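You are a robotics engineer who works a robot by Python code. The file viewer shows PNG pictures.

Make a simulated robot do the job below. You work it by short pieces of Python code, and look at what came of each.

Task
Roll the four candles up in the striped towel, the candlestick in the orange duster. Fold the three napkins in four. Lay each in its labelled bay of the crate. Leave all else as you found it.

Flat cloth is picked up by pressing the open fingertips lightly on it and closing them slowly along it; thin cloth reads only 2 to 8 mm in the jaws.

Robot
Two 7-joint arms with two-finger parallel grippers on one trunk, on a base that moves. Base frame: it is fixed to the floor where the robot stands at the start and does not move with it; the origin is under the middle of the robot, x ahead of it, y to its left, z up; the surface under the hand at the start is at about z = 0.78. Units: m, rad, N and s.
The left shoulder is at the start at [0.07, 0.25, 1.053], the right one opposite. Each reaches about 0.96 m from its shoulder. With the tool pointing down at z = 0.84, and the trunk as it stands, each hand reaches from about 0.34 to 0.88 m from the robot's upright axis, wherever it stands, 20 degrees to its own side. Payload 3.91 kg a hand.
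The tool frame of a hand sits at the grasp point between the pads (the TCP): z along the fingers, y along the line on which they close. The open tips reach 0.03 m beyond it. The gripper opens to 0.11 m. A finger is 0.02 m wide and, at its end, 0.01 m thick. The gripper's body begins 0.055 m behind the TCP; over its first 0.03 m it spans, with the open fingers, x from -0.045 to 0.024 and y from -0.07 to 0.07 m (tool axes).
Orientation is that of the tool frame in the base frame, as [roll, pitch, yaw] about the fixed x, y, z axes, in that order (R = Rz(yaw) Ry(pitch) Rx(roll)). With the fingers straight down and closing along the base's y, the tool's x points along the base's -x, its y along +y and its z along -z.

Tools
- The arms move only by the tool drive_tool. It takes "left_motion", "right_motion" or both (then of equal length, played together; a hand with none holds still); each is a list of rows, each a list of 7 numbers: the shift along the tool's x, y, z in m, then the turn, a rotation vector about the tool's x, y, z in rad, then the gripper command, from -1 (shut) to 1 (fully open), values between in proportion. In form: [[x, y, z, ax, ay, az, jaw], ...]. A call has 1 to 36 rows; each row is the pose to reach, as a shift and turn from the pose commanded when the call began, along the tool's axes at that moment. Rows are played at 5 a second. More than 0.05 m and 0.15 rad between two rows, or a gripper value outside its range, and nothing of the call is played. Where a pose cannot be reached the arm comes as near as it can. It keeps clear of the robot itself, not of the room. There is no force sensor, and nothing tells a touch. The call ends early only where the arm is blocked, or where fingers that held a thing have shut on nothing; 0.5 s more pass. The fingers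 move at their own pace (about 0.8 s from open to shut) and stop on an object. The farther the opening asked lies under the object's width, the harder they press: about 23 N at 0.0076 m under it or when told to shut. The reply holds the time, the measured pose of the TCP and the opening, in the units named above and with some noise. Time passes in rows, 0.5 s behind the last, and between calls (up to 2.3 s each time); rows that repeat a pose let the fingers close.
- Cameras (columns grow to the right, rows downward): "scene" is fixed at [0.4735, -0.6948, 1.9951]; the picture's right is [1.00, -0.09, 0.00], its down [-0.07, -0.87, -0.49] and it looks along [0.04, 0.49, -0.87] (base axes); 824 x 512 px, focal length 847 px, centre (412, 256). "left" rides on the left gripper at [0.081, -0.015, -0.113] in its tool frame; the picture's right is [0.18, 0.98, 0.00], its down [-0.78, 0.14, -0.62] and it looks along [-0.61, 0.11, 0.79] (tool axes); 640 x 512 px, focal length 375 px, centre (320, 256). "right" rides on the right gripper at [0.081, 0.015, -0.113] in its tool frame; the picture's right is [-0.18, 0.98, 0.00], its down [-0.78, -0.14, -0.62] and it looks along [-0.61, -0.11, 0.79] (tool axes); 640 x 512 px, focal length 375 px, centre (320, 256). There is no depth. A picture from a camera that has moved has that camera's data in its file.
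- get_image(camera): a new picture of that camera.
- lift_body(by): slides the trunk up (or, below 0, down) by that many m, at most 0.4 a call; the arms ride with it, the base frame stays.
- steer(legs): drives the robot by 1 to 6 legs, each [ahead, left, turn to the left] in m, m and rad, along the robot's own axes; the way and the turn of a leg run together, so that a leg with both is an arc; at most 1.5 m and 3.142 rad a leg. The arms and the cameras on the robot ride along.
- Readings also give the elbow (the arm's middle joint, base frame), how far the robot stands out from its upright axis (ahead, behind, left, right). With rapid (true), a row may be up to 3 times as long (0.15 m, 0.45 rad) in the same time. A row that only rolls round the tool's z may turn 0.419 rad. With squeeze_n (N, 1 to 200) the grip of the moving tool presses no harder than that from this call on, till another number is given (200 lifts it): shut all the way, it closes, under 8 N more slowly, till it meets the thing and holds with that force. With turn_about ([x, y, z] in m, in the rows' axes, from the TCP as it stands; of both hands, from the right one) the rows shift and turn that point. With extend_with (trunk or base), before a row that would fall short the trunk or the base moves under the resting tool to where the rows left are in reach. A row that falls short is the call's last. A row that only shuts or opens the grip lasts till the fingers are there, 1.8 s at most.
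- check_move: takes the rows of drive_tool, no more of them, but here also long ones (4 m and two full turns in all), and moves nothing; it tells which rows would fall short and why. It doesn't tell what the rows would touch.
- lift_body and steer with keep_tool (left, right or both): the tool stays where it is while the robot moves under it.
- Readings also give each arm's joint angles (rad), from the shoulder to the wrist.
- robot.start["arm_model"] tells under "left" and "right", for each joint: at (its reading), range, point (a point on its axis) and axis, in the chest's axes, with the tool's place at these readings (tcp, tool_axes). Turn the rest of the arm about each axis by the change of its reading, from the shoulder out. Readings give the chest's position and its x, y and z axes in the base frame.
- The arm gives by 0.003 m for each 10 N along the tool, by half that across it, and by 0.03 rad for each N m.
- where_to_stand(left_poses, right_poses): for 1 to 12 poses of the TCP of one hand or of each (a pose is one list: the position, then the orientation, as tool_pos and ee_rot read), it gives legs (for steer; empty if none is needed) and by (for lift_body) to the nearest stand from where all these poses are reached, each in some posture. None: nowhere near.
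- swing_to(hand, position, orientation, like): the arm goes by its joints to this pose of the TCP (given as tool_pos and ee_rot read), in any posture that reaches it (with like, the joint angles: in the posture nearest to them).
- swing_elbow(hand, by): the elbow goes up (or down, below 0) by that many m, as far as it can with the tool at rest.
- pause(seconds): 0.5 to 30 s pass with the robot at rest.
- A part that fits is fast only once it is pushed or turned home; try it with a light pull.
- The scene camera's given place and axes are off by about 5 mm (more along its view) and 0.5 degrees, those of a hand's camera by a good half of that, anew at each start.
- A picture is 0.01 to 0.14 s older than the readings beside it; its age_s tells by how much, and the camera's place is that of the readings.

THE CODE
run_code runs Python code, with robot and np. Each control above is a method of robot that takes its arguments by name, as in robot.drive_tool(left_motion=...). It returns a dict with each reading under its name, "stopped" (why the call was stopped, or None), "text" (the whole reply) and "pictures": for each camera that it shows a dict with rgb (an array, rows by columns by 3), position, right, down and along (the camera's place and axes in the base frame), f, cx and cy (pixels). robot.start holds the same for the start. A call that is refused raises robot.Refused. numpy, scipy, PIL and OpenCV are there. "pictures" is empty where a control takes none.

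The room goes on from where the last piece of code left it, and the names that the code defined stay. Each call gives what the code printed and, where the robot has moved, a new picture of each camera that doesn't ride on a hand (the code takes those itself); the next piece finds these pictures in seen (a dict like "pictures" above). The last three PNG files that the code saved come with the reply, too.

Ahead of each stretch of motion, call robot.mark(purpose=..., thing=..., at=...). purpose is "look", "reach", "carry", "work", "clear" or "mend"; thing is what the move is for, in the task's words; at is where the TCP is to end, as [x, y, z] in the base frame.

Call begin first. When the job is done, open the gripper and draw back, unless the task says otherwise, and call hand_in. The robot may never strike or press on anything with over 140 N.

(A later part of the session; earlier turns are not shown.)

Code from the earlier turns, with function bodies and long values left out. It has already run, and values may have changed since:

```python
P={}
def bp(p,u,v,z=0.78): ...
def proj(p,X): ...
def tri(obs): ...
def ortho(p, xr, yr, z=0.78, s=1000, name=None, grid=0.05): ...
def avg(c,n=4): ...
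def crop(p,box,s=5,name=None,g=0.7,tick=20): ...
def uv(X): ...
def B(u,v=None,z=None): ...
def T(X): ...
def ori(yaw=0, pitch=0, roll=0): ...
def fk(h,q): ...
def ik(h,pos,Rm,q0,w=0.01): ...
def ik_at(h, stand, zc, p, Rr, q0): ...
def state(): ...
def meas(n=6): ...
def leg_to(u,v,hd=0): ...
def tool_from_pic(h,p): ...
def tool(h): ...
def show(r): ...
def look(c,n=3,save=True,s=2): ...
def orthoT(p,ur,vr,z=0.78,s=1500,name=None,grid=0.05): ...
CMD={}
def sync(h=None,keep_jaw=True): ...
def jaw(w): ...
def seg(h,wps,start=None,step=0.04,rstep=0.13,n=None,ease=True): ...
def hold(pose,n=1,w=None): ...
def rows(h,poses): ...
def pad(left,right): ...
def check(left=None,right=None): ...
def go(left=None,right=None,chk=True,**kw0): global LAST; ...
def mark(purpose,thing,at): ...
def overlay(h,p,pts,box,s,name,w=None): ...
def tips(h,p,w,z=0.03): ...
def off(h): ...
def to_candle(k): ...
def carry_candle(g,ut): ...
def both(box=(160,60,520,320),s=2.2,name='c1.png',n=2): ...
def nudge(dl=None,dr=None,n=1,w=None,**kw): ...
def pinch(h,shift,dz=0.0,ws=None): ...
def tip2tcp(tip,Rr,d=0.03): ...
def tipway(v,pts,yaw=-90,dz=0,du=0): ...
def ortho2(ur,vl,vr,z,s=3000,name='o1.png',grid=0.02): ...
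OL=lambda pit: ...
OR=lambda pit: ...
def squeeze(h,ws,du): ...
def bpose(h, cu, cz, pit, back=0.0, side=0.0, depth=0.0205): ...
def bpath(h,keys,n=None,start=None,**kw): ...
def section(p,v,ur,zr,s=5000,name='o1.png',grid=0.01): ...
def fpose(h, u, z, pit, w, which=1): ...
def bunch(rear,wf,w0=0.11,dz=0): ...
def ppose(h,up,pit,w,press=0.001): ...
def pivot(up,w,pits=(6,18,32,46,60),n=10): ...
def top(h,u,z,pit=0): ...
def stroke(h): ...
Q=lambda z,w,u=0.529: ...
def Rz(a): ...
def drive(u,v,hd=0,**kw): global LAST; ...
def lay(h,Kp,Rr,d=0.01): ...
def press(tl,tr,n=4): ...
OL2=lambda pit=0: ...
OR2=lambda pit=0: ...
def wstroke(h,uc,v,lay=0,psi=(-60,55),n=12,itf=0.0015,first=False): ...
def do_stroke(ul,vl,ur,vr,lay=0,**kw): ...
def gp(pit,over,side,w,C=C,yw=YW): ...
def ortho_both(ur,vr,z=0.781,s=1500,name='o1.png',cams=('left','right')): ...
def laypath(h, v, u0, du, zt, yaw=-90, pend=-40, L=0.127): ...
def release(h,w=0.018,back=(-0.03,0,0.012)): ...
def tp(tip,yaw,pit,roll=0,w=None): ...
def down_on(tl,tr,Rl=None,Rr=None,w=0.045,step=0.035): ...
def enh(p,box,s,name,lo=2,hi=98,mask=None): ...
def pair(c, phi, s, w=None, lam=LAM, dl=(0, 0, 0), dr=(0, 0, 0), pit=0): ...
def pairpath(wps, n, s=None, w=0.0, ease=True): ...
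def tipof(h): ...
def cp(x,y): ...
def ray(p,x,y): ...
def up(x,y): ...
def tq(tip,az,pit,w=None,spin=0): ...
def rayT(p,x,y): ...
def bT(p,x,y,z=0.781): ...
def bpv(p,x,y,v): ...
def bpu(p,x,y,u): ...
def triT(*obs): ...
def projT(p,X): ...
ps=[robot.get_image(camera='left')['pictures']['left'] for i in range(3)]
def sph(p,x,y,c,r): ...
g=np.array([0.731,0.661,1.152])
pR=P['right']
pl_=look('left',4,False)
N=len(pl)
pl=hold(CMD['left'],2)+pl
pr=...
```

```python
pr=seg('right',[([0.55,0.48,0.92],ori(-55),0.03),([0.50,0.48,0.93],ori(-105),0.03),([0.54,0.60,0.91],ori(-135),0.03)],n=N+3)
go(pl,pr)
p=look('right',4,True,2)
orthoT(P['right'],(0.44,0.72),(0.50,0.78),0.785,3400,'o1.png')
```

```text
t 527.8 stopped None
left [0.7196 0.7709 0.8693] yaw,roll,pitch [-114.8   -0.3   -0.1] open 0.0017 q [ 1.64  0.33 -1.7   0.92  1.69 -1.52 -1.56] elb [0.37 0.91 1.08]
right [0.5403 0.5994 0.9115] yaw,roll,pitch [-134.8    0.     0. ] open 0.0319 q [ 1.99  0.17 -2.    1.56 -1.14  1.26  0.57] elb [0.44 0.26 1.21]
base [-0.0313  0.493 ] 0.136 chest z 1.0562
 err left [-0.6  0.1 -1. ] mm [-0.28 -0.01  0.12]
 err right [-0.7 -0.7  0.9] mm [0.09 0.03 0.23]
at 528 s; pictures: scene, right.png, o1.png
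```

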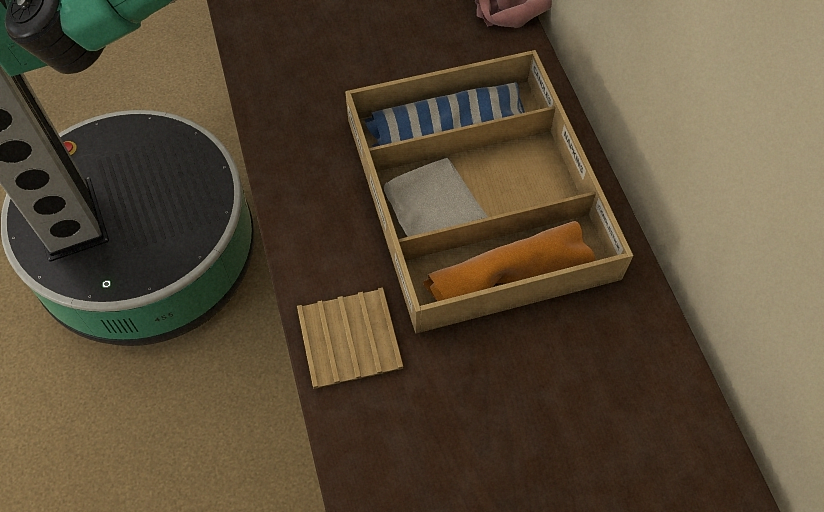

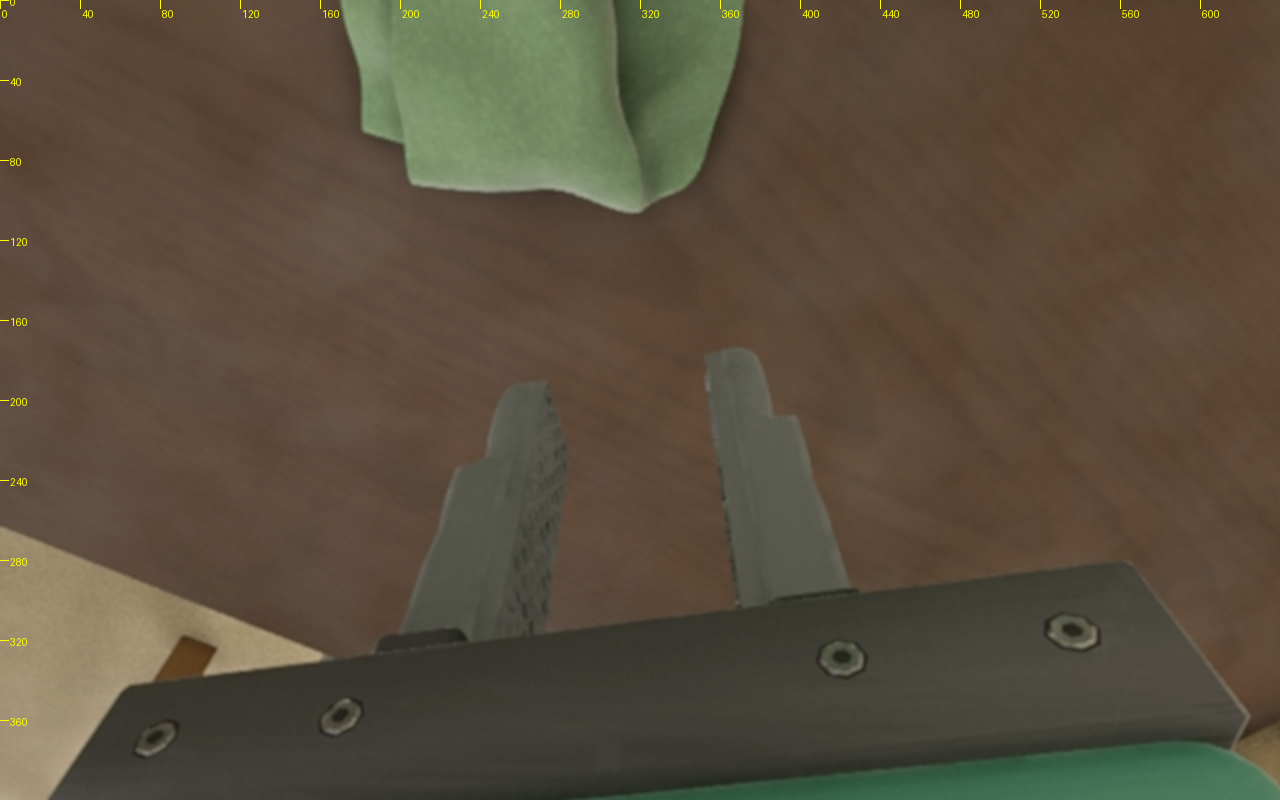

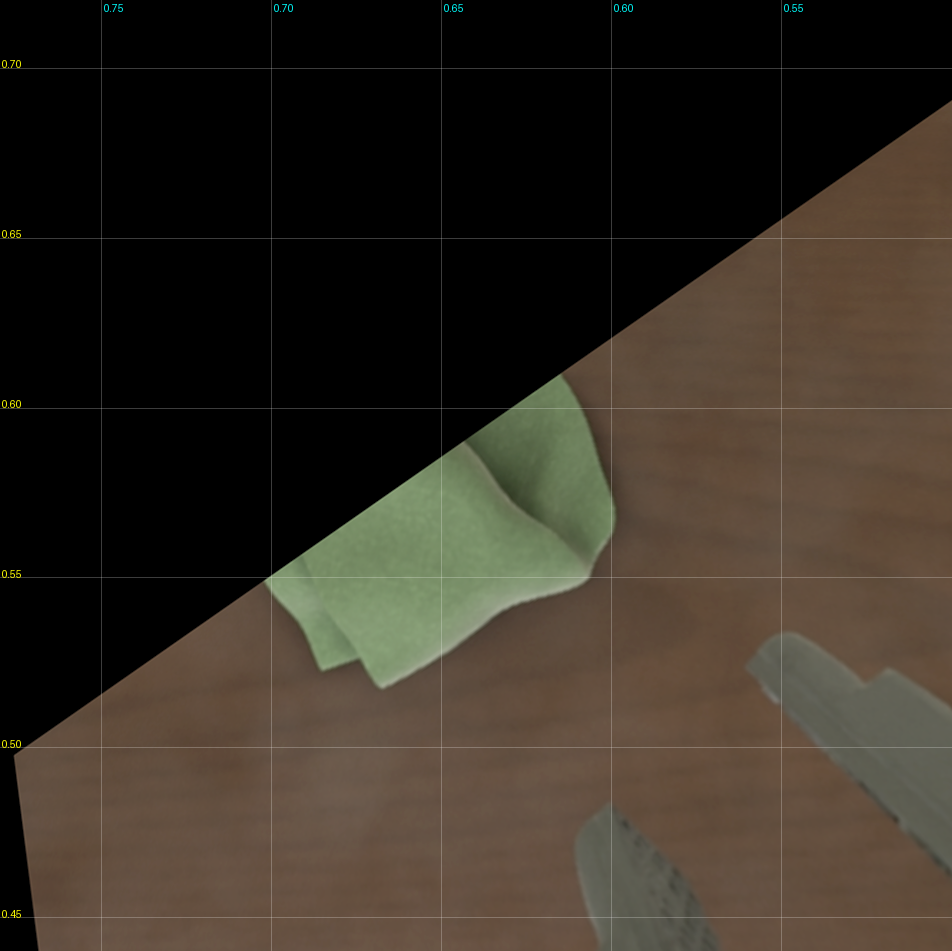

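```python
pR=look('right',6,False);pl_=look('left',4,True,2)
crop(pR,(150,0,390,130),6,'b.png',g=0.7,tick=10)
```

```text
at 528 s; pictures: left.png, b.png
```

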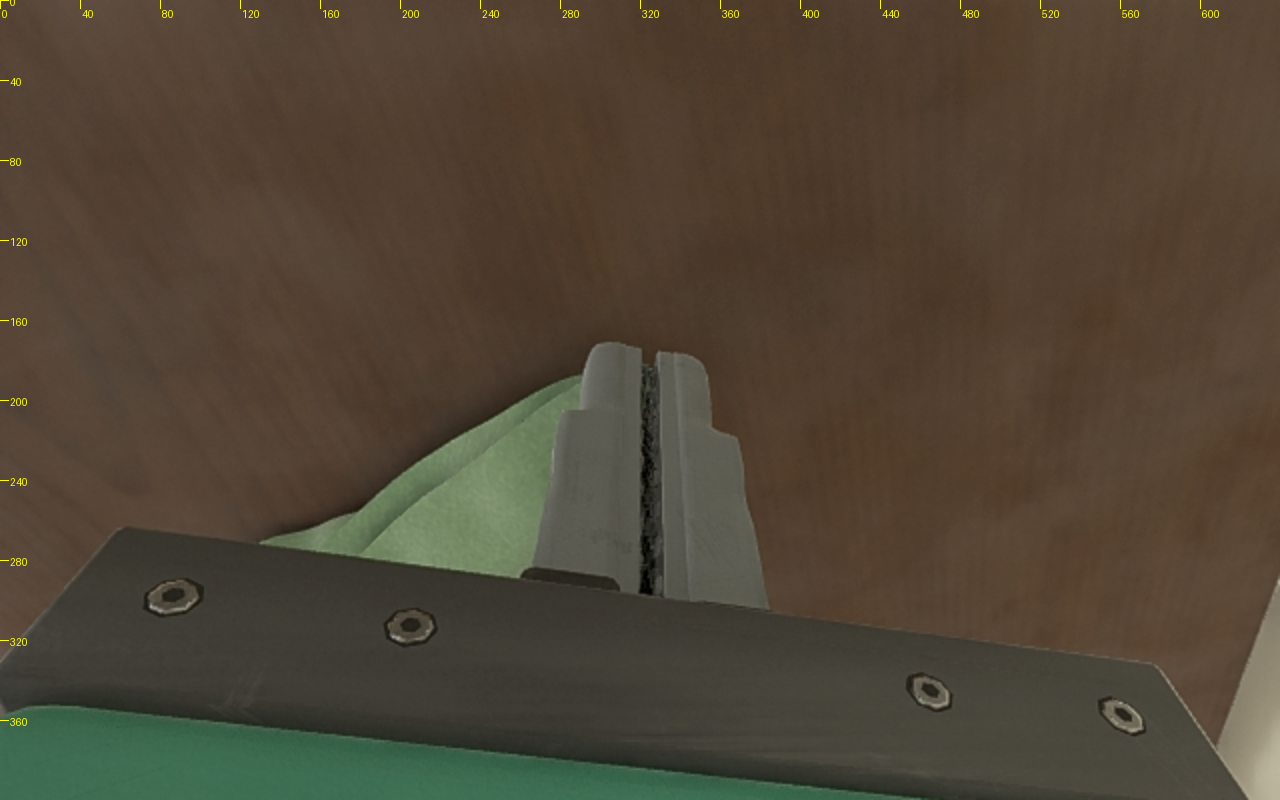

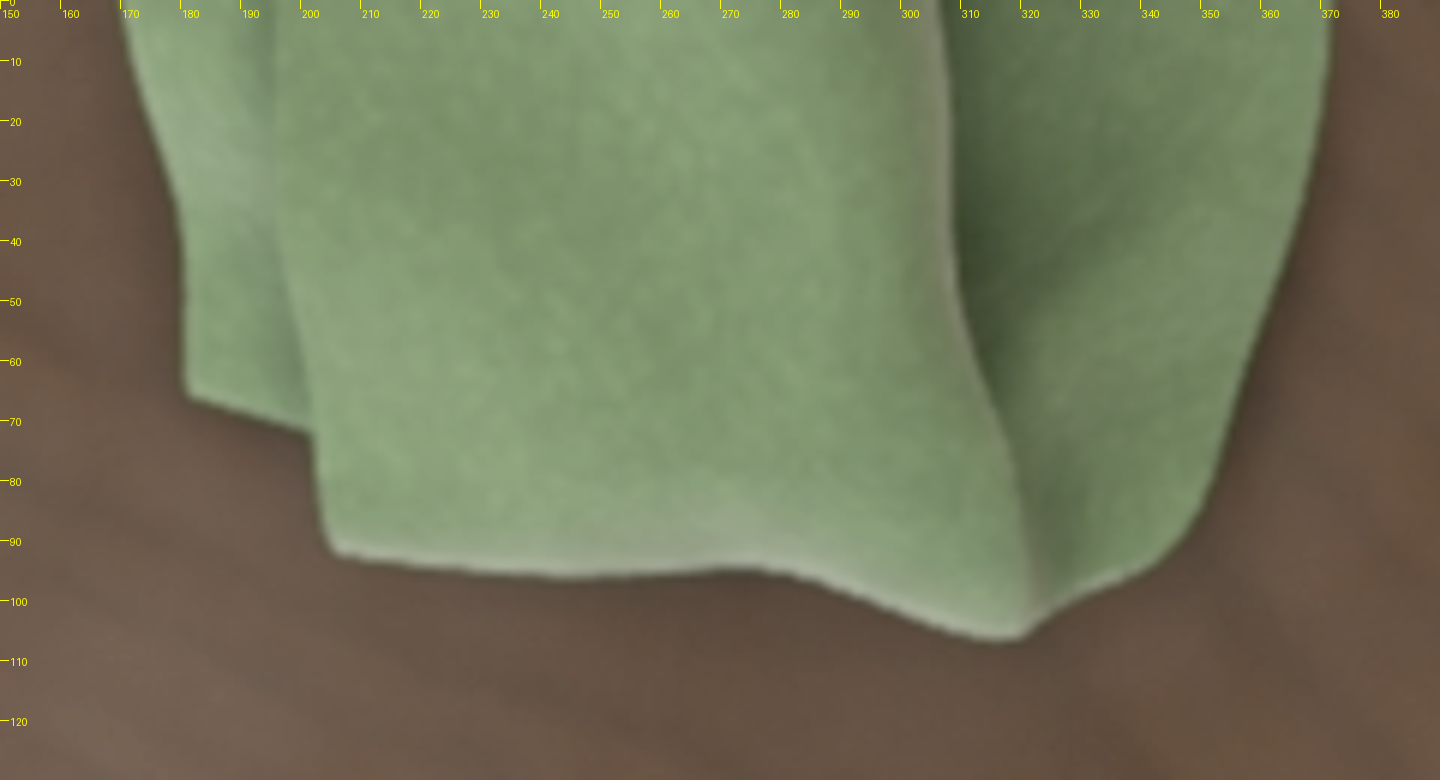

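```python
mark('mend','green napkin',[0.55,0.575,0.97])
pl=seg('left',[tp([0.70,0.745,0.98],-105,-8,0,0),tp([0.69,0.70,1.165],-90,-20,0,0)],step=0.03)
N=len(pl)
pr=seg('right',[tq([0.555,0.575,0.955],45,-62,0.045,spin=-180)],n=N)
print(N,check(pl,pr))
go(pl,pr)
```

```text
13 every row is in reach
t 531.4 stopped None
left [0.6795 0.7012 1.1931] yaw,roll,pitch [-89.9  -0.3 -20.1] open 0.0017 q [ 2.07  0.32 -1.58  1.07  1.71 -1.64 -0.94] elb [0.33 0.9  1.24]
right [0.5364 0.5562 0.9692] yaw,roll,pitch [-154.6   38.6  -52.9] open 0.0438 q [ 1.94  0.62 -1.96  2.2  -2.61  0.8   1.53] elb [0.42 0.08 1.17]
base [-0.0313  0.493 ] 0.136 chest z 1.0558
 err left [-0.3  0.3 -0.3] mm [-0.2  -0.09 -0.07]
 err right [-0.6  0.  -0.3] mm [-0.02  0.03  0.18]
at 532 s; pictures: scene
```

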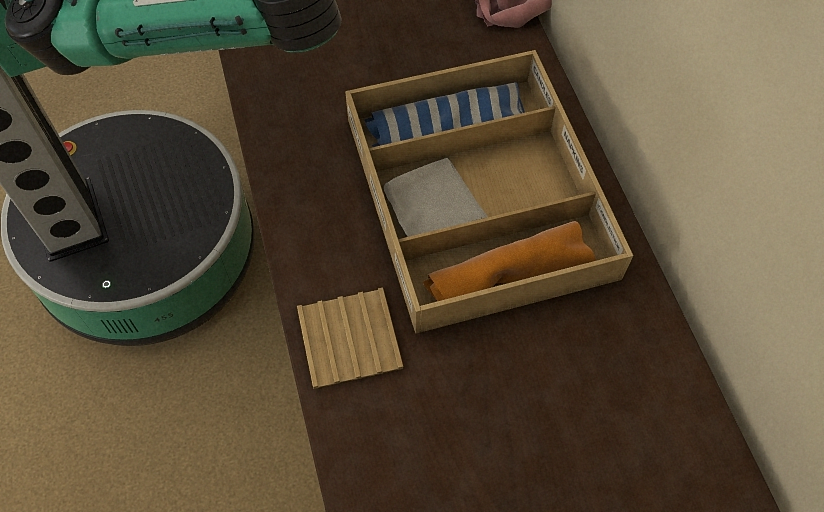

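```python
pR=look('right',3,True,2);pl_=look('left',3,False)
crop(pl_,(120,0,380,240),4,'a.png',g=0.7)
```

```text
at 535 s; pictures: right.png, a.png
```

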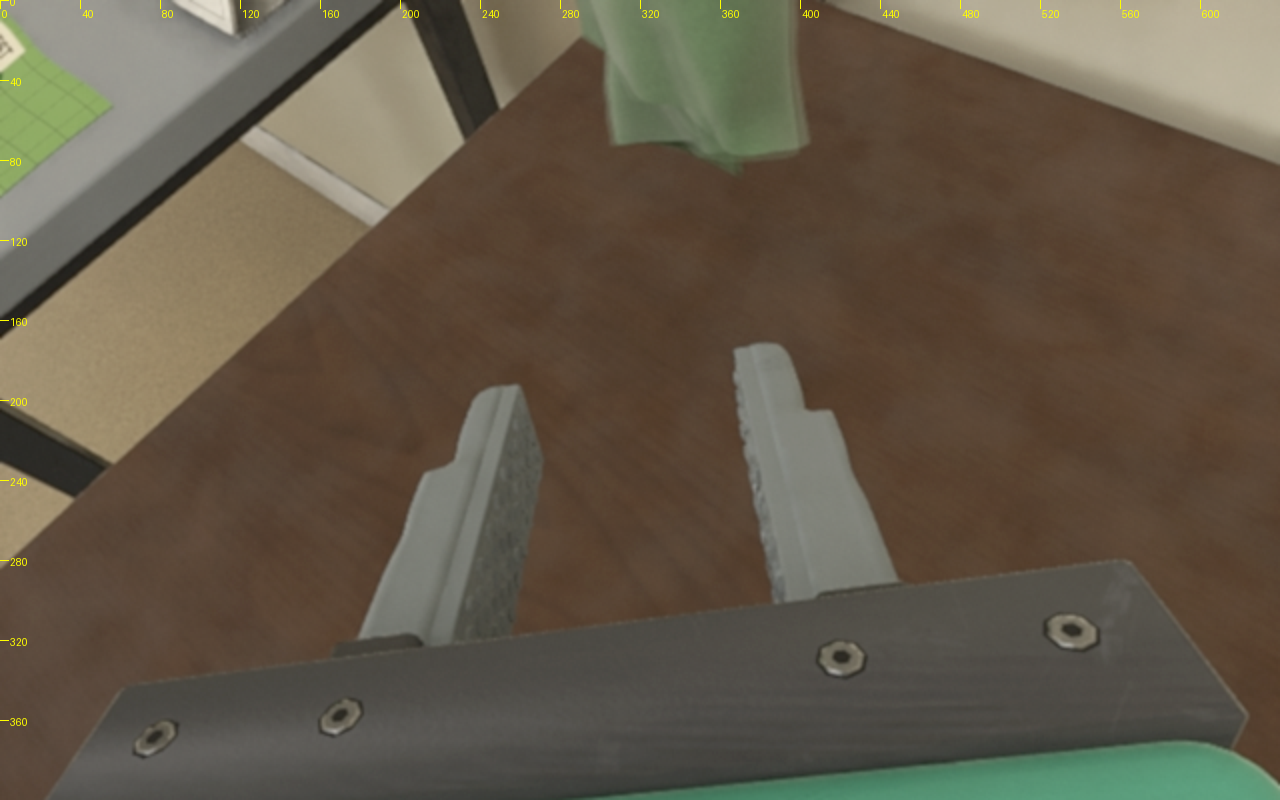

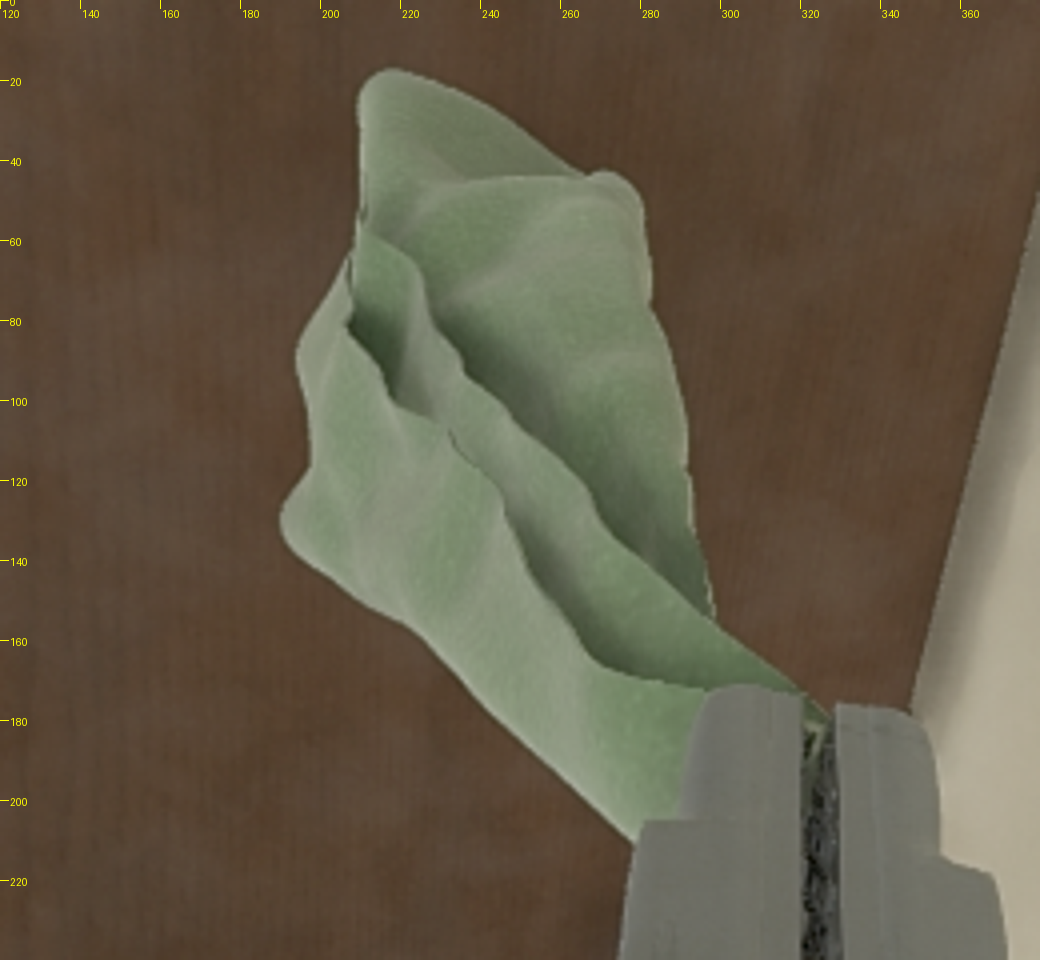

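```python
pR=look('right',5,False);pl_=look('left',4,False)
crop(pR,(270,0,440,110),7,'b.png',g=0.7,tick=10)
crop(pl_,(160,0,340,200),5,'a.png',g=0.7,tick=10)
g=np.array([0.69,0.70,1.165])
print(T(pR['position']))
for xy in [(305,72),(368,86),(403,72),(290,20),(350,0)]:
    o,d=rayT(pR,*xy);d=d/np.linalg.norm(d[:2]);s=d[:2]@(g[:2]-o[:2])
    print(xy,[(o+d*(s+k)).round(3) for k in (-0.05,0)])
```

```text
[0.503  0.5021 1.0932]
(305, 72) [array([0.644, 0.673, 0.913]), array([0.676, 0.712, 0.872])]
(368, 86) [array([0.673, 0.642, 0.892]), array([0.711, 0.674, 0.847])]
(403, 72) [array([0.683, 0.62 , 0.906]), array([0.725, 0.647, 0.863])]
(290, 20) [array([0.643, 0.674, 0.95 ]), array([0.674, 0.713, 0.918])]
(350, 0) [array([0.669, 0.649, 0.954]), array([0.706, 0.682, 0.922])]
at 535 s; pictures: b.png, a.png
```

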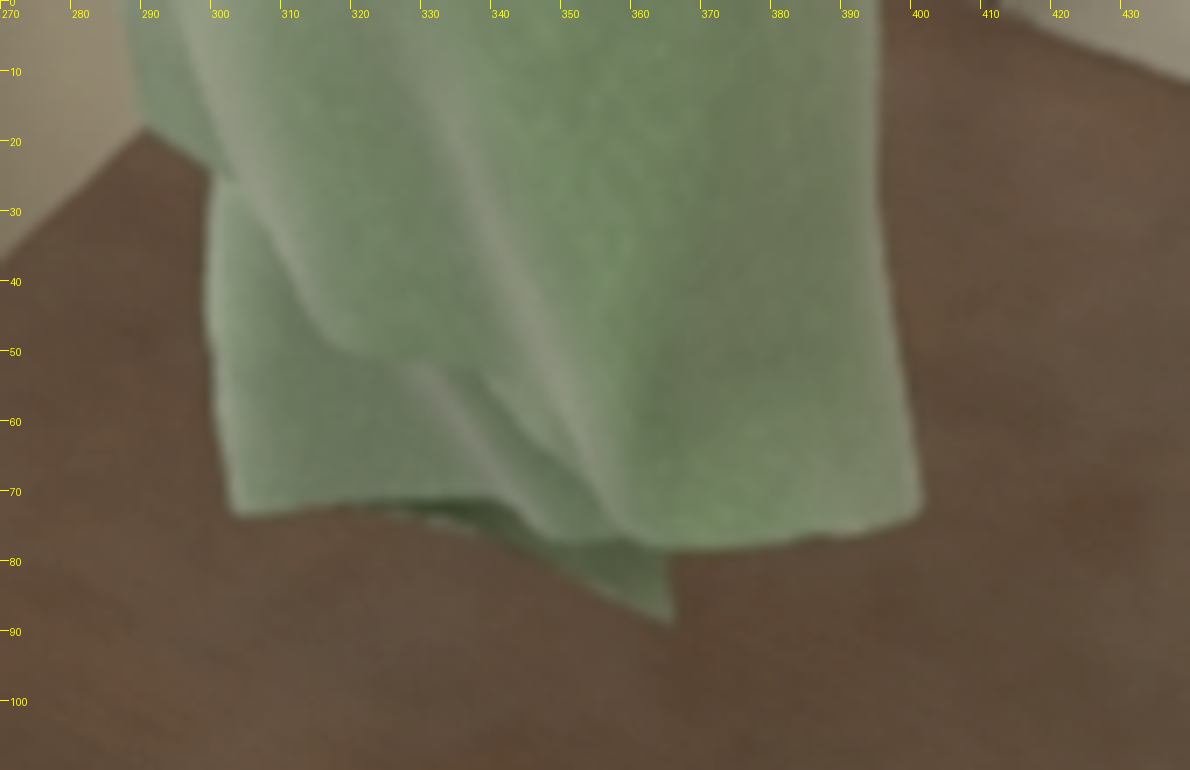

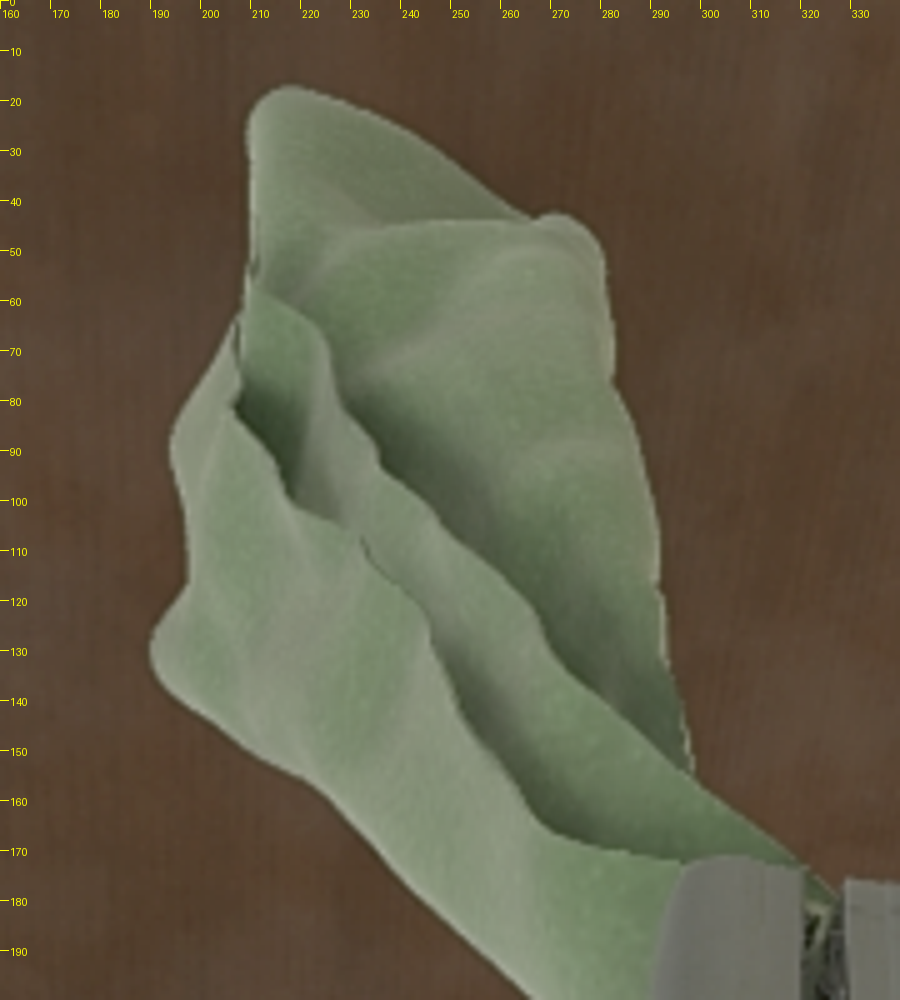

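```python
Ls={'e1':(207,82),'e2':(210,58),'top':(215,18),'b1':(190,130),'b2':(194,88),'b3':(277,45)}
Rs={'c':(290,19),'l':(304,73),'tip':(366,89),'r':(402,72),'m':(361,78),'k':(318,49)}
for a,la in Ls.items():
    for b,rb in Rs.items():
        X,e=triT((pl_,*la),(pR,*rb))
        if e[0]<0.008: print(a,b,(X-g).round(3),round(e[0],4),np.linalg.norm(X-g).round(3))
```

```text
e1 c [-0.027 -0.012 -0.227] 0.0075 0.229
e1 tip [-0.007 -0.04  -0.296] 0.0061 0.299
e1 m [-0.008 -0.037 -0.286] 0.006 0.288
e1 k [-0.021 -0.021 -0.252] 0.0037 0.254
e2 c [-0.02   0.002 -0.238] 0.0038 0.239
e2 k [-0.012 -0.006 -0.266] 0.0006 0.267
top c [-0.008  0.027 -0.257] 0.0025 0.259
top l [-0.005  0.022 -0.305] 0.0017 0.306
top k [ 0.001  0.019 -0.289] 0.0079 0.29
b1 tip [-0.034 -0.071 -0.255] 0.0007 0.267
b1 m [-0.035 -0.067 -0.248] 0.0007 0.259
b2 c [-0.036 -0.018 -0.222] 0.0045 0.225
b2 k [-0.03  -0.027 -0.245] 0.0006 0.249
at 535 s; pictures: none, as the robot has not moved
```

```python
mark('mend','green napkin',[0.565,0.58,0.95])
pl=seg('left',[tp([0.69,0.70,1.18],30,-20,0,0)],rstep=0.14)
N=len(pl)
pr=seg('right',[tq([0.585,0.60,0.945],45,-74,0.024,spin=-180)],n=N)
print(N,check(pl,pr))
go(pl,pr)
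```

```text
16 every row is in reach
t 539.4 stopped None
left [0.6792 0.7014 1.2081] yaw,roll,pitch [ 29.8  -0.3 -20. ] open 0.0017 q [ 2.13  0.3  -1.67  1.03  1.8  -1.61  1.12] elb [0.32 0.89 1.26]
right [0.5652 0.5791 0.9538] yaw,roll,pitch [-164.3   42.8  -67.8] open 0.0244 q [ 1.28  0.63 -1.39  2.12 -2.86  0.9   1.16] elb [0.42 0.08 0.96]
base [-0.0313  0.493 ] 0.136 chest z 1.0554
 err left [-1.   1.5 -0.1] mm [-0.11  0.01 -0.29]
 err right [-0.  -0.4 -0.1] mm [-0.11 -0.07  0.19]
at 540 s; pictures: scene
```

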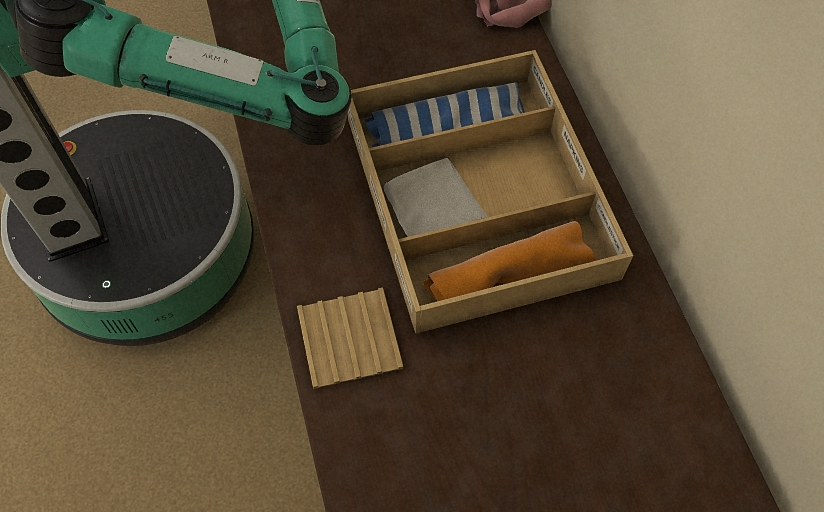

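```python
pR=look('right',2,False);pl_=look('left',2,False)
crop(pR,(220,0,480,240),4,'b.png',g=0.7,tick=20)
crop(pl_,(200,0,520,300),3.2,'a.png',g=0.7,tick=20)
```

```text
at 540 s; pictures: b.png, a.png
```

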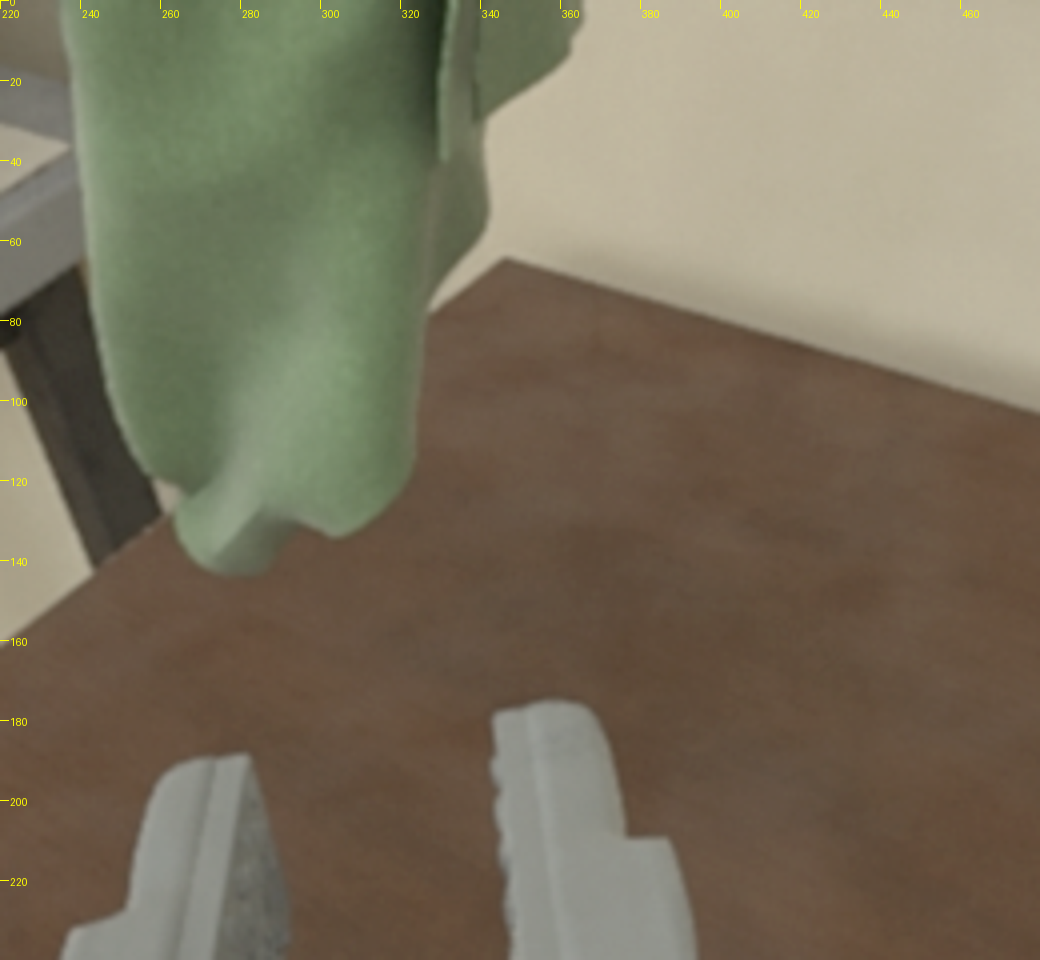

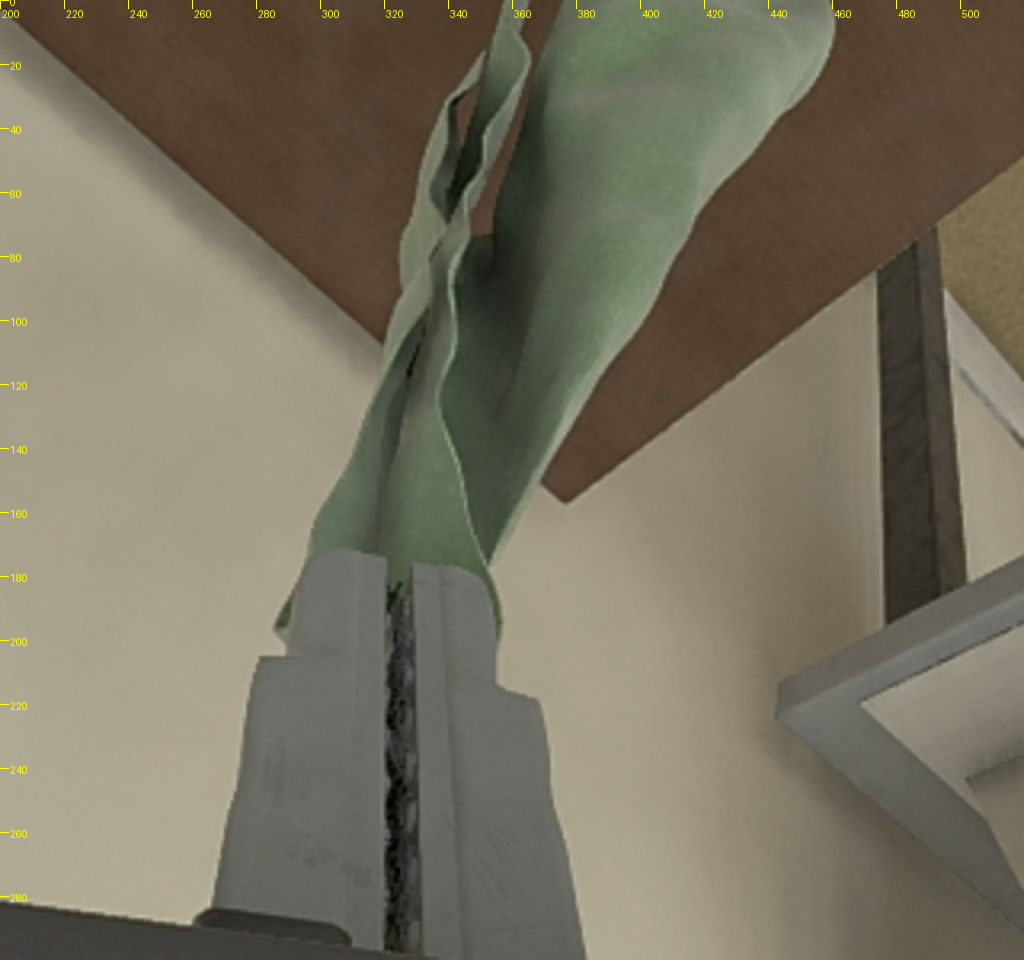

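```python
pR=look('right',5,False);pl_=look('left',5,False)
crop(pR,(230,0,400,160),6,'b.png',g=0.7,tick=10)
crop(pl_,(270,0,480,220),4.6,'a.png',g=0.7,tick=10)
g=np.array([0.69,0.70,1.18])
```

```text
at 540 s; pictures: b.png, a.png
```

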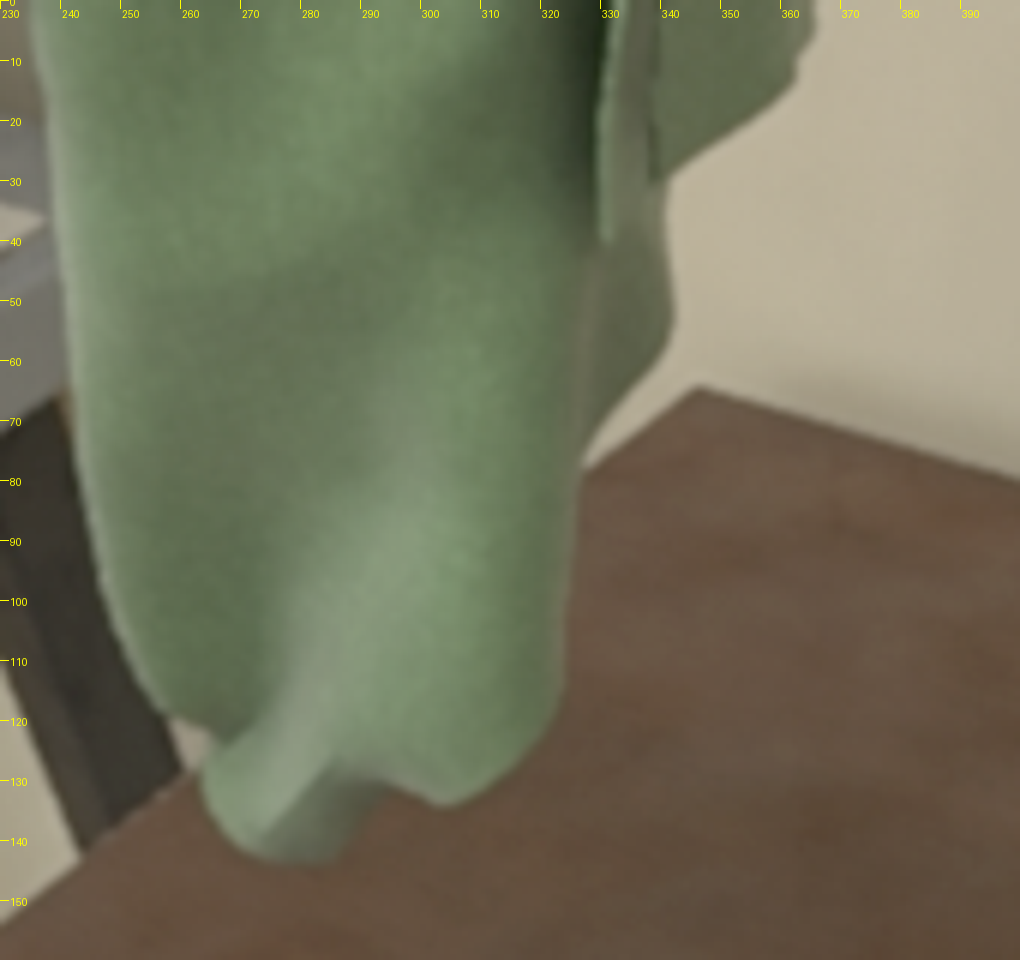

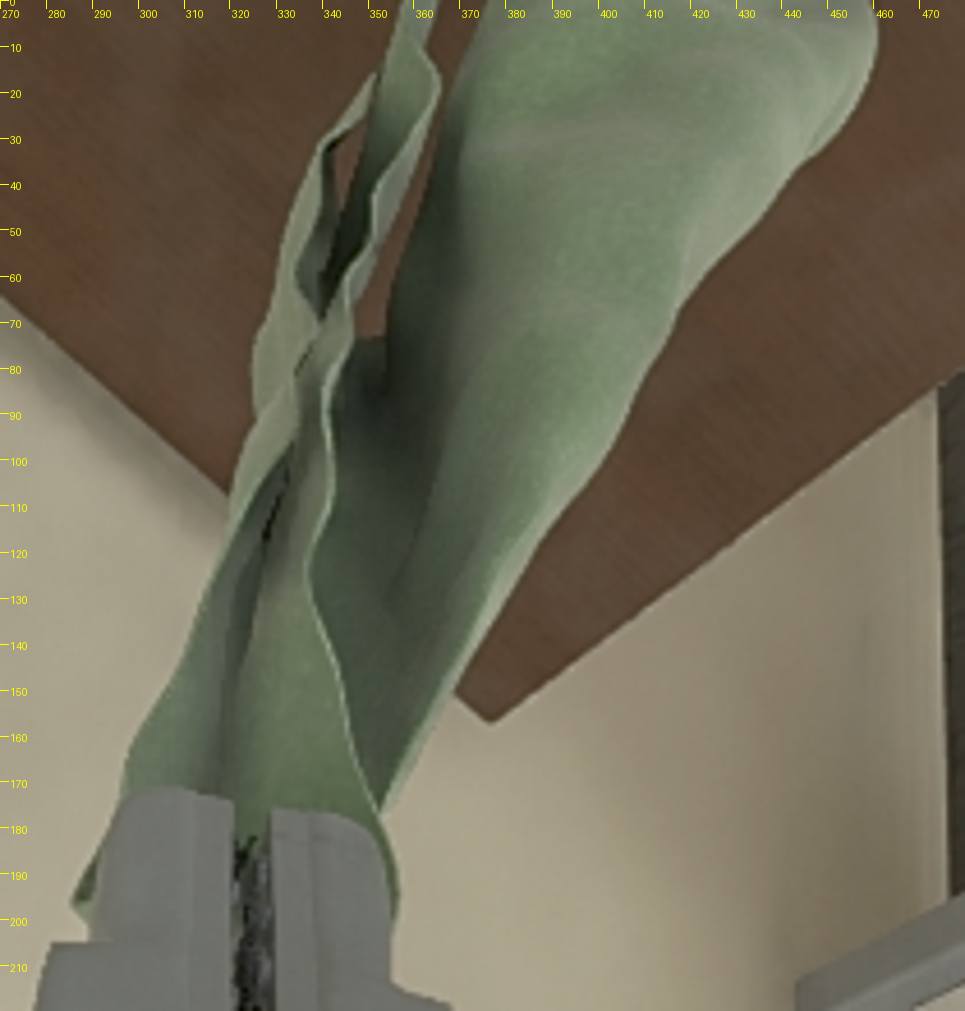

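```python
Ls={'e1':(352,16),'e1b':(341,31),'e2':(358,5),'e2b':(365,18),'f1':(325,80),'v':(348,74),'big':(460,5)}
Rs={'e1':(339,30),'e2':(331,40),'f1':(362,15),'f2':(343,55),'e2t':(331,5),'e1t':(339,10),'big':(238,30)}
for a,la in Ls.items():
    for b,rb in Rs.items():
        X,e=triT((pl_,*la),(pR,*rb))
        if e[0]<0.005: print(a,b,X.round(3),(X-g).round(3),round(e[0],4),np.linalg.norm(X-g).round(3))
print(T(pR['position']),T(pl_['position']),tipof('right'))
```

```text
e1 e1 [0.713 0.693 0.947] [ 0.023 -0.007 -0.233] 0.0043 0.234
e1 f1 [0.718 0.687 0.952] [ 0.028 -0.013 -0.228] 0.0042 0.231
e1 e2t [0.706 0.69  0.965] [ 0.016 -0.01  -0.215] 0.0041 0.216
e1 e1t [0.71 0.69 0.96] [ 0.02 -0.01 -0.22] 0.0023 0.221
e1b f1 [0.731 0.691 0.947] [ 0.041 -0.009 -0.233] 0.0008 0.236
e2 e1 [0.705 0.689 0.95 ] [ 0.015 -0.011 -0.23 ] 0.0014 0.231
e2 e2 [0.704 0.691 0.945] [ 0.014 -0.009 -0.235] 0.0049 0.235
e2 f2 [0.711 0.692 0.931] [ 0.021 -0.008 -0.249] 0.0027 0.25
e2 e2t [0.699 0.687 0.967] [ 0.009 -0.013 -0.213] 0.0014 0.213
e2 e1t [0.702 0.686 0.962] [ 0.012 -0.014 -0.218] 0.0004 0.218
e2b e1 [0.712 0.699 0.944] [ 0.022 -0.001 -0.236] 0.001 0.237
e2b e2 [0.711 0.702 0.939] [ 0.021  0.002 -0.241] 0.0026 0.242
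e2b f2 [0.719 0.703 0.924] [ 0.029  0.003 -0.256] 0.0002 0.258
e2b e2t [0.705 0.696 0.963] [ 0.015 -0.004 -0.217] 0.0009 0.218
e2b e1t [0.709 0.696 0.958] [ 0.019 -0.004 -0.222] 0.0029 0.223
v f1 [0.766 0.724 0.928] [ 0.076  0.024 -0.252] 0.0011 0.265
[0.5145 0.5078 1.0622] [0.5811 0.6487 1.2927] [0.5849 0.5997 0.9449]
at 540 s; pictures: none, as the robot has not moved
```

```python
a_=np.radians(35);dA=np.array([np.cos(a_),np.sin(a_),0]);lA=np.array([-dA[1],dA[0],0])
def onpl(p,x,y,dep,g=g,n=dA):
    o,d=rayT(p,x,y);return o+d*((g+dep*n-o)@n)/(d@n)
e1p=[(286,196),(298,163),(310,140),(319,115),(333,88),(338,70),(334,58),(338,45),(341,32),(352,16)]
e2p=[(356,195),(352,177),(346,155),(338,125),(342,105),(341,85),(346,62),(351,42),(365,18),(358,5)]
for nm,E in [('e1',e1p),('e2',e2p)]:
    for xy in E:
        print(nm,xy,[( round(float((onpl(pl_,*xy,dep)-g)@lA),3), round(float(onpl(pl_,*xy,dep)[2]),3)) for dep in (0,0.012,0.024)])
print(robot.start['arm_model']['right'].keys() if isinstance(robot.start['arm_model']['right'],dict) else '')
print([j['range'] for j in robot.start['arm_model']['right']['joints']] if 'joints' in robot.start['arm_model']['right'] else robot.start['arm_model']['right'])
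```

```text
e1 (286, 196) [(-0.014, 1.18), (-0.017, 1.168), (-0.021, 1.157)]
e1 (298, 163) [(-0.015, 1.157), (-0.018, 1.143), (-0.022, 1.13)]
e1 (310, 140) [(-0.013, 1.138), (-0.017, 1.123), (-0.02, 1.107)]
e1 (319, 115) [(-0.014, 1.116), (-0.017, 1.098), (-0.021, 1.081)]
e1 (333, 88) [(-0.012, 1.088), (-0.015, 1.067), (-0.018, 1.047)]
e1 (338, 70) [(-0.013, 1.067), (-0.016, 1.044), (-0.02, 1.022)]
e1 (334, 58) [(-0.018, 1.054), (-0.022, 1.029), (-0.026, 1.005)]
e1 (338, 45) [(-0.019, 1.036), (-0.023, 1.01), (-0.027, 0.984)]
e1 (341, 32) [(-0.021, 1.017), (-0.025, 0.989), (-0.029, 0.961)]
e1 (352, 16) [(-0.018, 0.988), (-0.022, 0.958), (-0.026, 0.927)]
e2 (356, 195) [(0.016, 1.17), (0.015, 1.158), (0.015, 1.146)]
e2 (352, 177) [(0.012, 1.159), (0.011, 1.146), (0.01, 1.132)]
e2 (346, 155) [(0.006, 1.145), (0.005, 1.13), (0.004, 1.115)]
e2 (338, 125) [(-0.002, 1.122), (-0.004, 1.105), (-0.007, 1.087)]
e2 (342, 105) [(-0.004, 1.103), (-0.006, 1.084), (-0.008, 1.065)]
e2 (341, 85) [(-0.008, 1.083), (-0.011, 1.062), (-0.014, 1.041)]
e2 (346, 62) [(-0.01, 1.056), (-0.013, 1.032), (-0.016, 1.008)]
e2 (351, 42) [(-0.012, 1.029), (-0.015, 1.002), (-0.018, 0.975)]
e2 (365, 18) [(-0.008, 0.988), (-0.011, 0.957), (-0.014, 0.927)]
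e2 (358, 5) [(-0.017, 0.967), (-0.021, 0.934), (-0.025, 0.902)]
dict_keys(['at', 'range', 'point', 'axis', 'slides', 'tcp', 'tool_axes'])
{'at': [2.46388, 1.32296, -2.13017, 2.14937, -1.23325, 1.72404, -2.34921], 'range': [[-1.15192, 2.96706], [-0.40143, 2.56563], [-2.56563, 2.56563], [0.03491, 2.51327], [-2.86234, 2.86234], [-2.00713, 2.00713], [-3.00197, 3.00197]], 'point': [[0.0661, -0.1728, 0.0008], [0.0661, -0.2484, 0.001], [0.0845, -0.3647, 0.0241], [0.1459, -0.6319, 0.0844], [0.2406, -0.5624, 0.1093], [0.4149, -0.3852, 0.1482], [0.4152, -0.3853, 0.0932]], 'axis': [[0.0, -1.0, 0.0015], [0.7813, -0.001, -0.6241], [0.1531, -0.9692, 0.1931], [-0.3412, 0.1316, 0.9307], [0.6928, 0.7044, 0.1544], [-0.7125, 0.7017, -0.0045], [0.0045, -0.0019, -1.0]], 'slides': [False, False, False, False, False, False, False], 'tcp': [0.4158, -0.3855, -0.0418], 'tool_axes': [[-1.0, -0.0006, -0.0045], [-0.0006, 1.0, -0.0019], [0.0045, -0.0019, -1.0]]}
at 540 s; pictures: none, as the robot has not moved
```

```python
o,d=rayT(pR,339,8);E1=o+d*((np.array([0.711,0.691,0.96])-o)@d)/(d@d);print(E1)
AZ,PT=40,-68
Rg=Rz(AZ)*ori(-180,PT);zt=T(Rg.apply([0,0,1]));yt=T(Rg.apply([0,1,0]));print(zt,yt)
tip=E1+0.010*yt-0.035*zt
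mark('mend','green napkin',tip2tcp(E1+0.01*yt+0.02*zt,Rg))
pr=seg('right',[(tip2tcp(tip,Rg),Rg,0.024)],step=0.025)
go(None,pr)
pR=look('right',4,False);pl_=look('left',4,False)
crop(pR,(230,0,420,220),4.6,'b.png',g=0.7,tick=10)
crop(pl_,(270,0,480,220),4.6,'a.png',g=0.7,tick=10)
```

```text
[0.7095 0.6926 0.9599]
[ 0.7103  0.596  -0.3746] [ 0.6428 -0.766   0.    ]
t 541.8 stopped None
left [0.6792 0.7018 1.2081] yaw,roll,pitch [ 29.7  -0.4 -20. ] open 0.0017 q [ 2.13  0.3  -1.67  1.03  1.8  -1.61  1.12] elb [0.32 0.89 1.26]
right [0.6706 0.6457 0.9852] yaw,roll,pitch [-162.4   36.8  -62. ] open 0.0244 q [ 1.45  0.4  -1.41  1.71 -2.6   0.88  1.03] elb [0.46 0.17 1.01]
base [-0.0313  0.493 ] 0.136 chest z 1.0553
 err left [-1.3  1.6  0. ] mm [-0.11 -0.   -0.3 ]
 err right [-0.1 -0.3  0.2] mm [0.1  0.13 0.33]
at 542 s; pictures: scene, b.png, a.png
```

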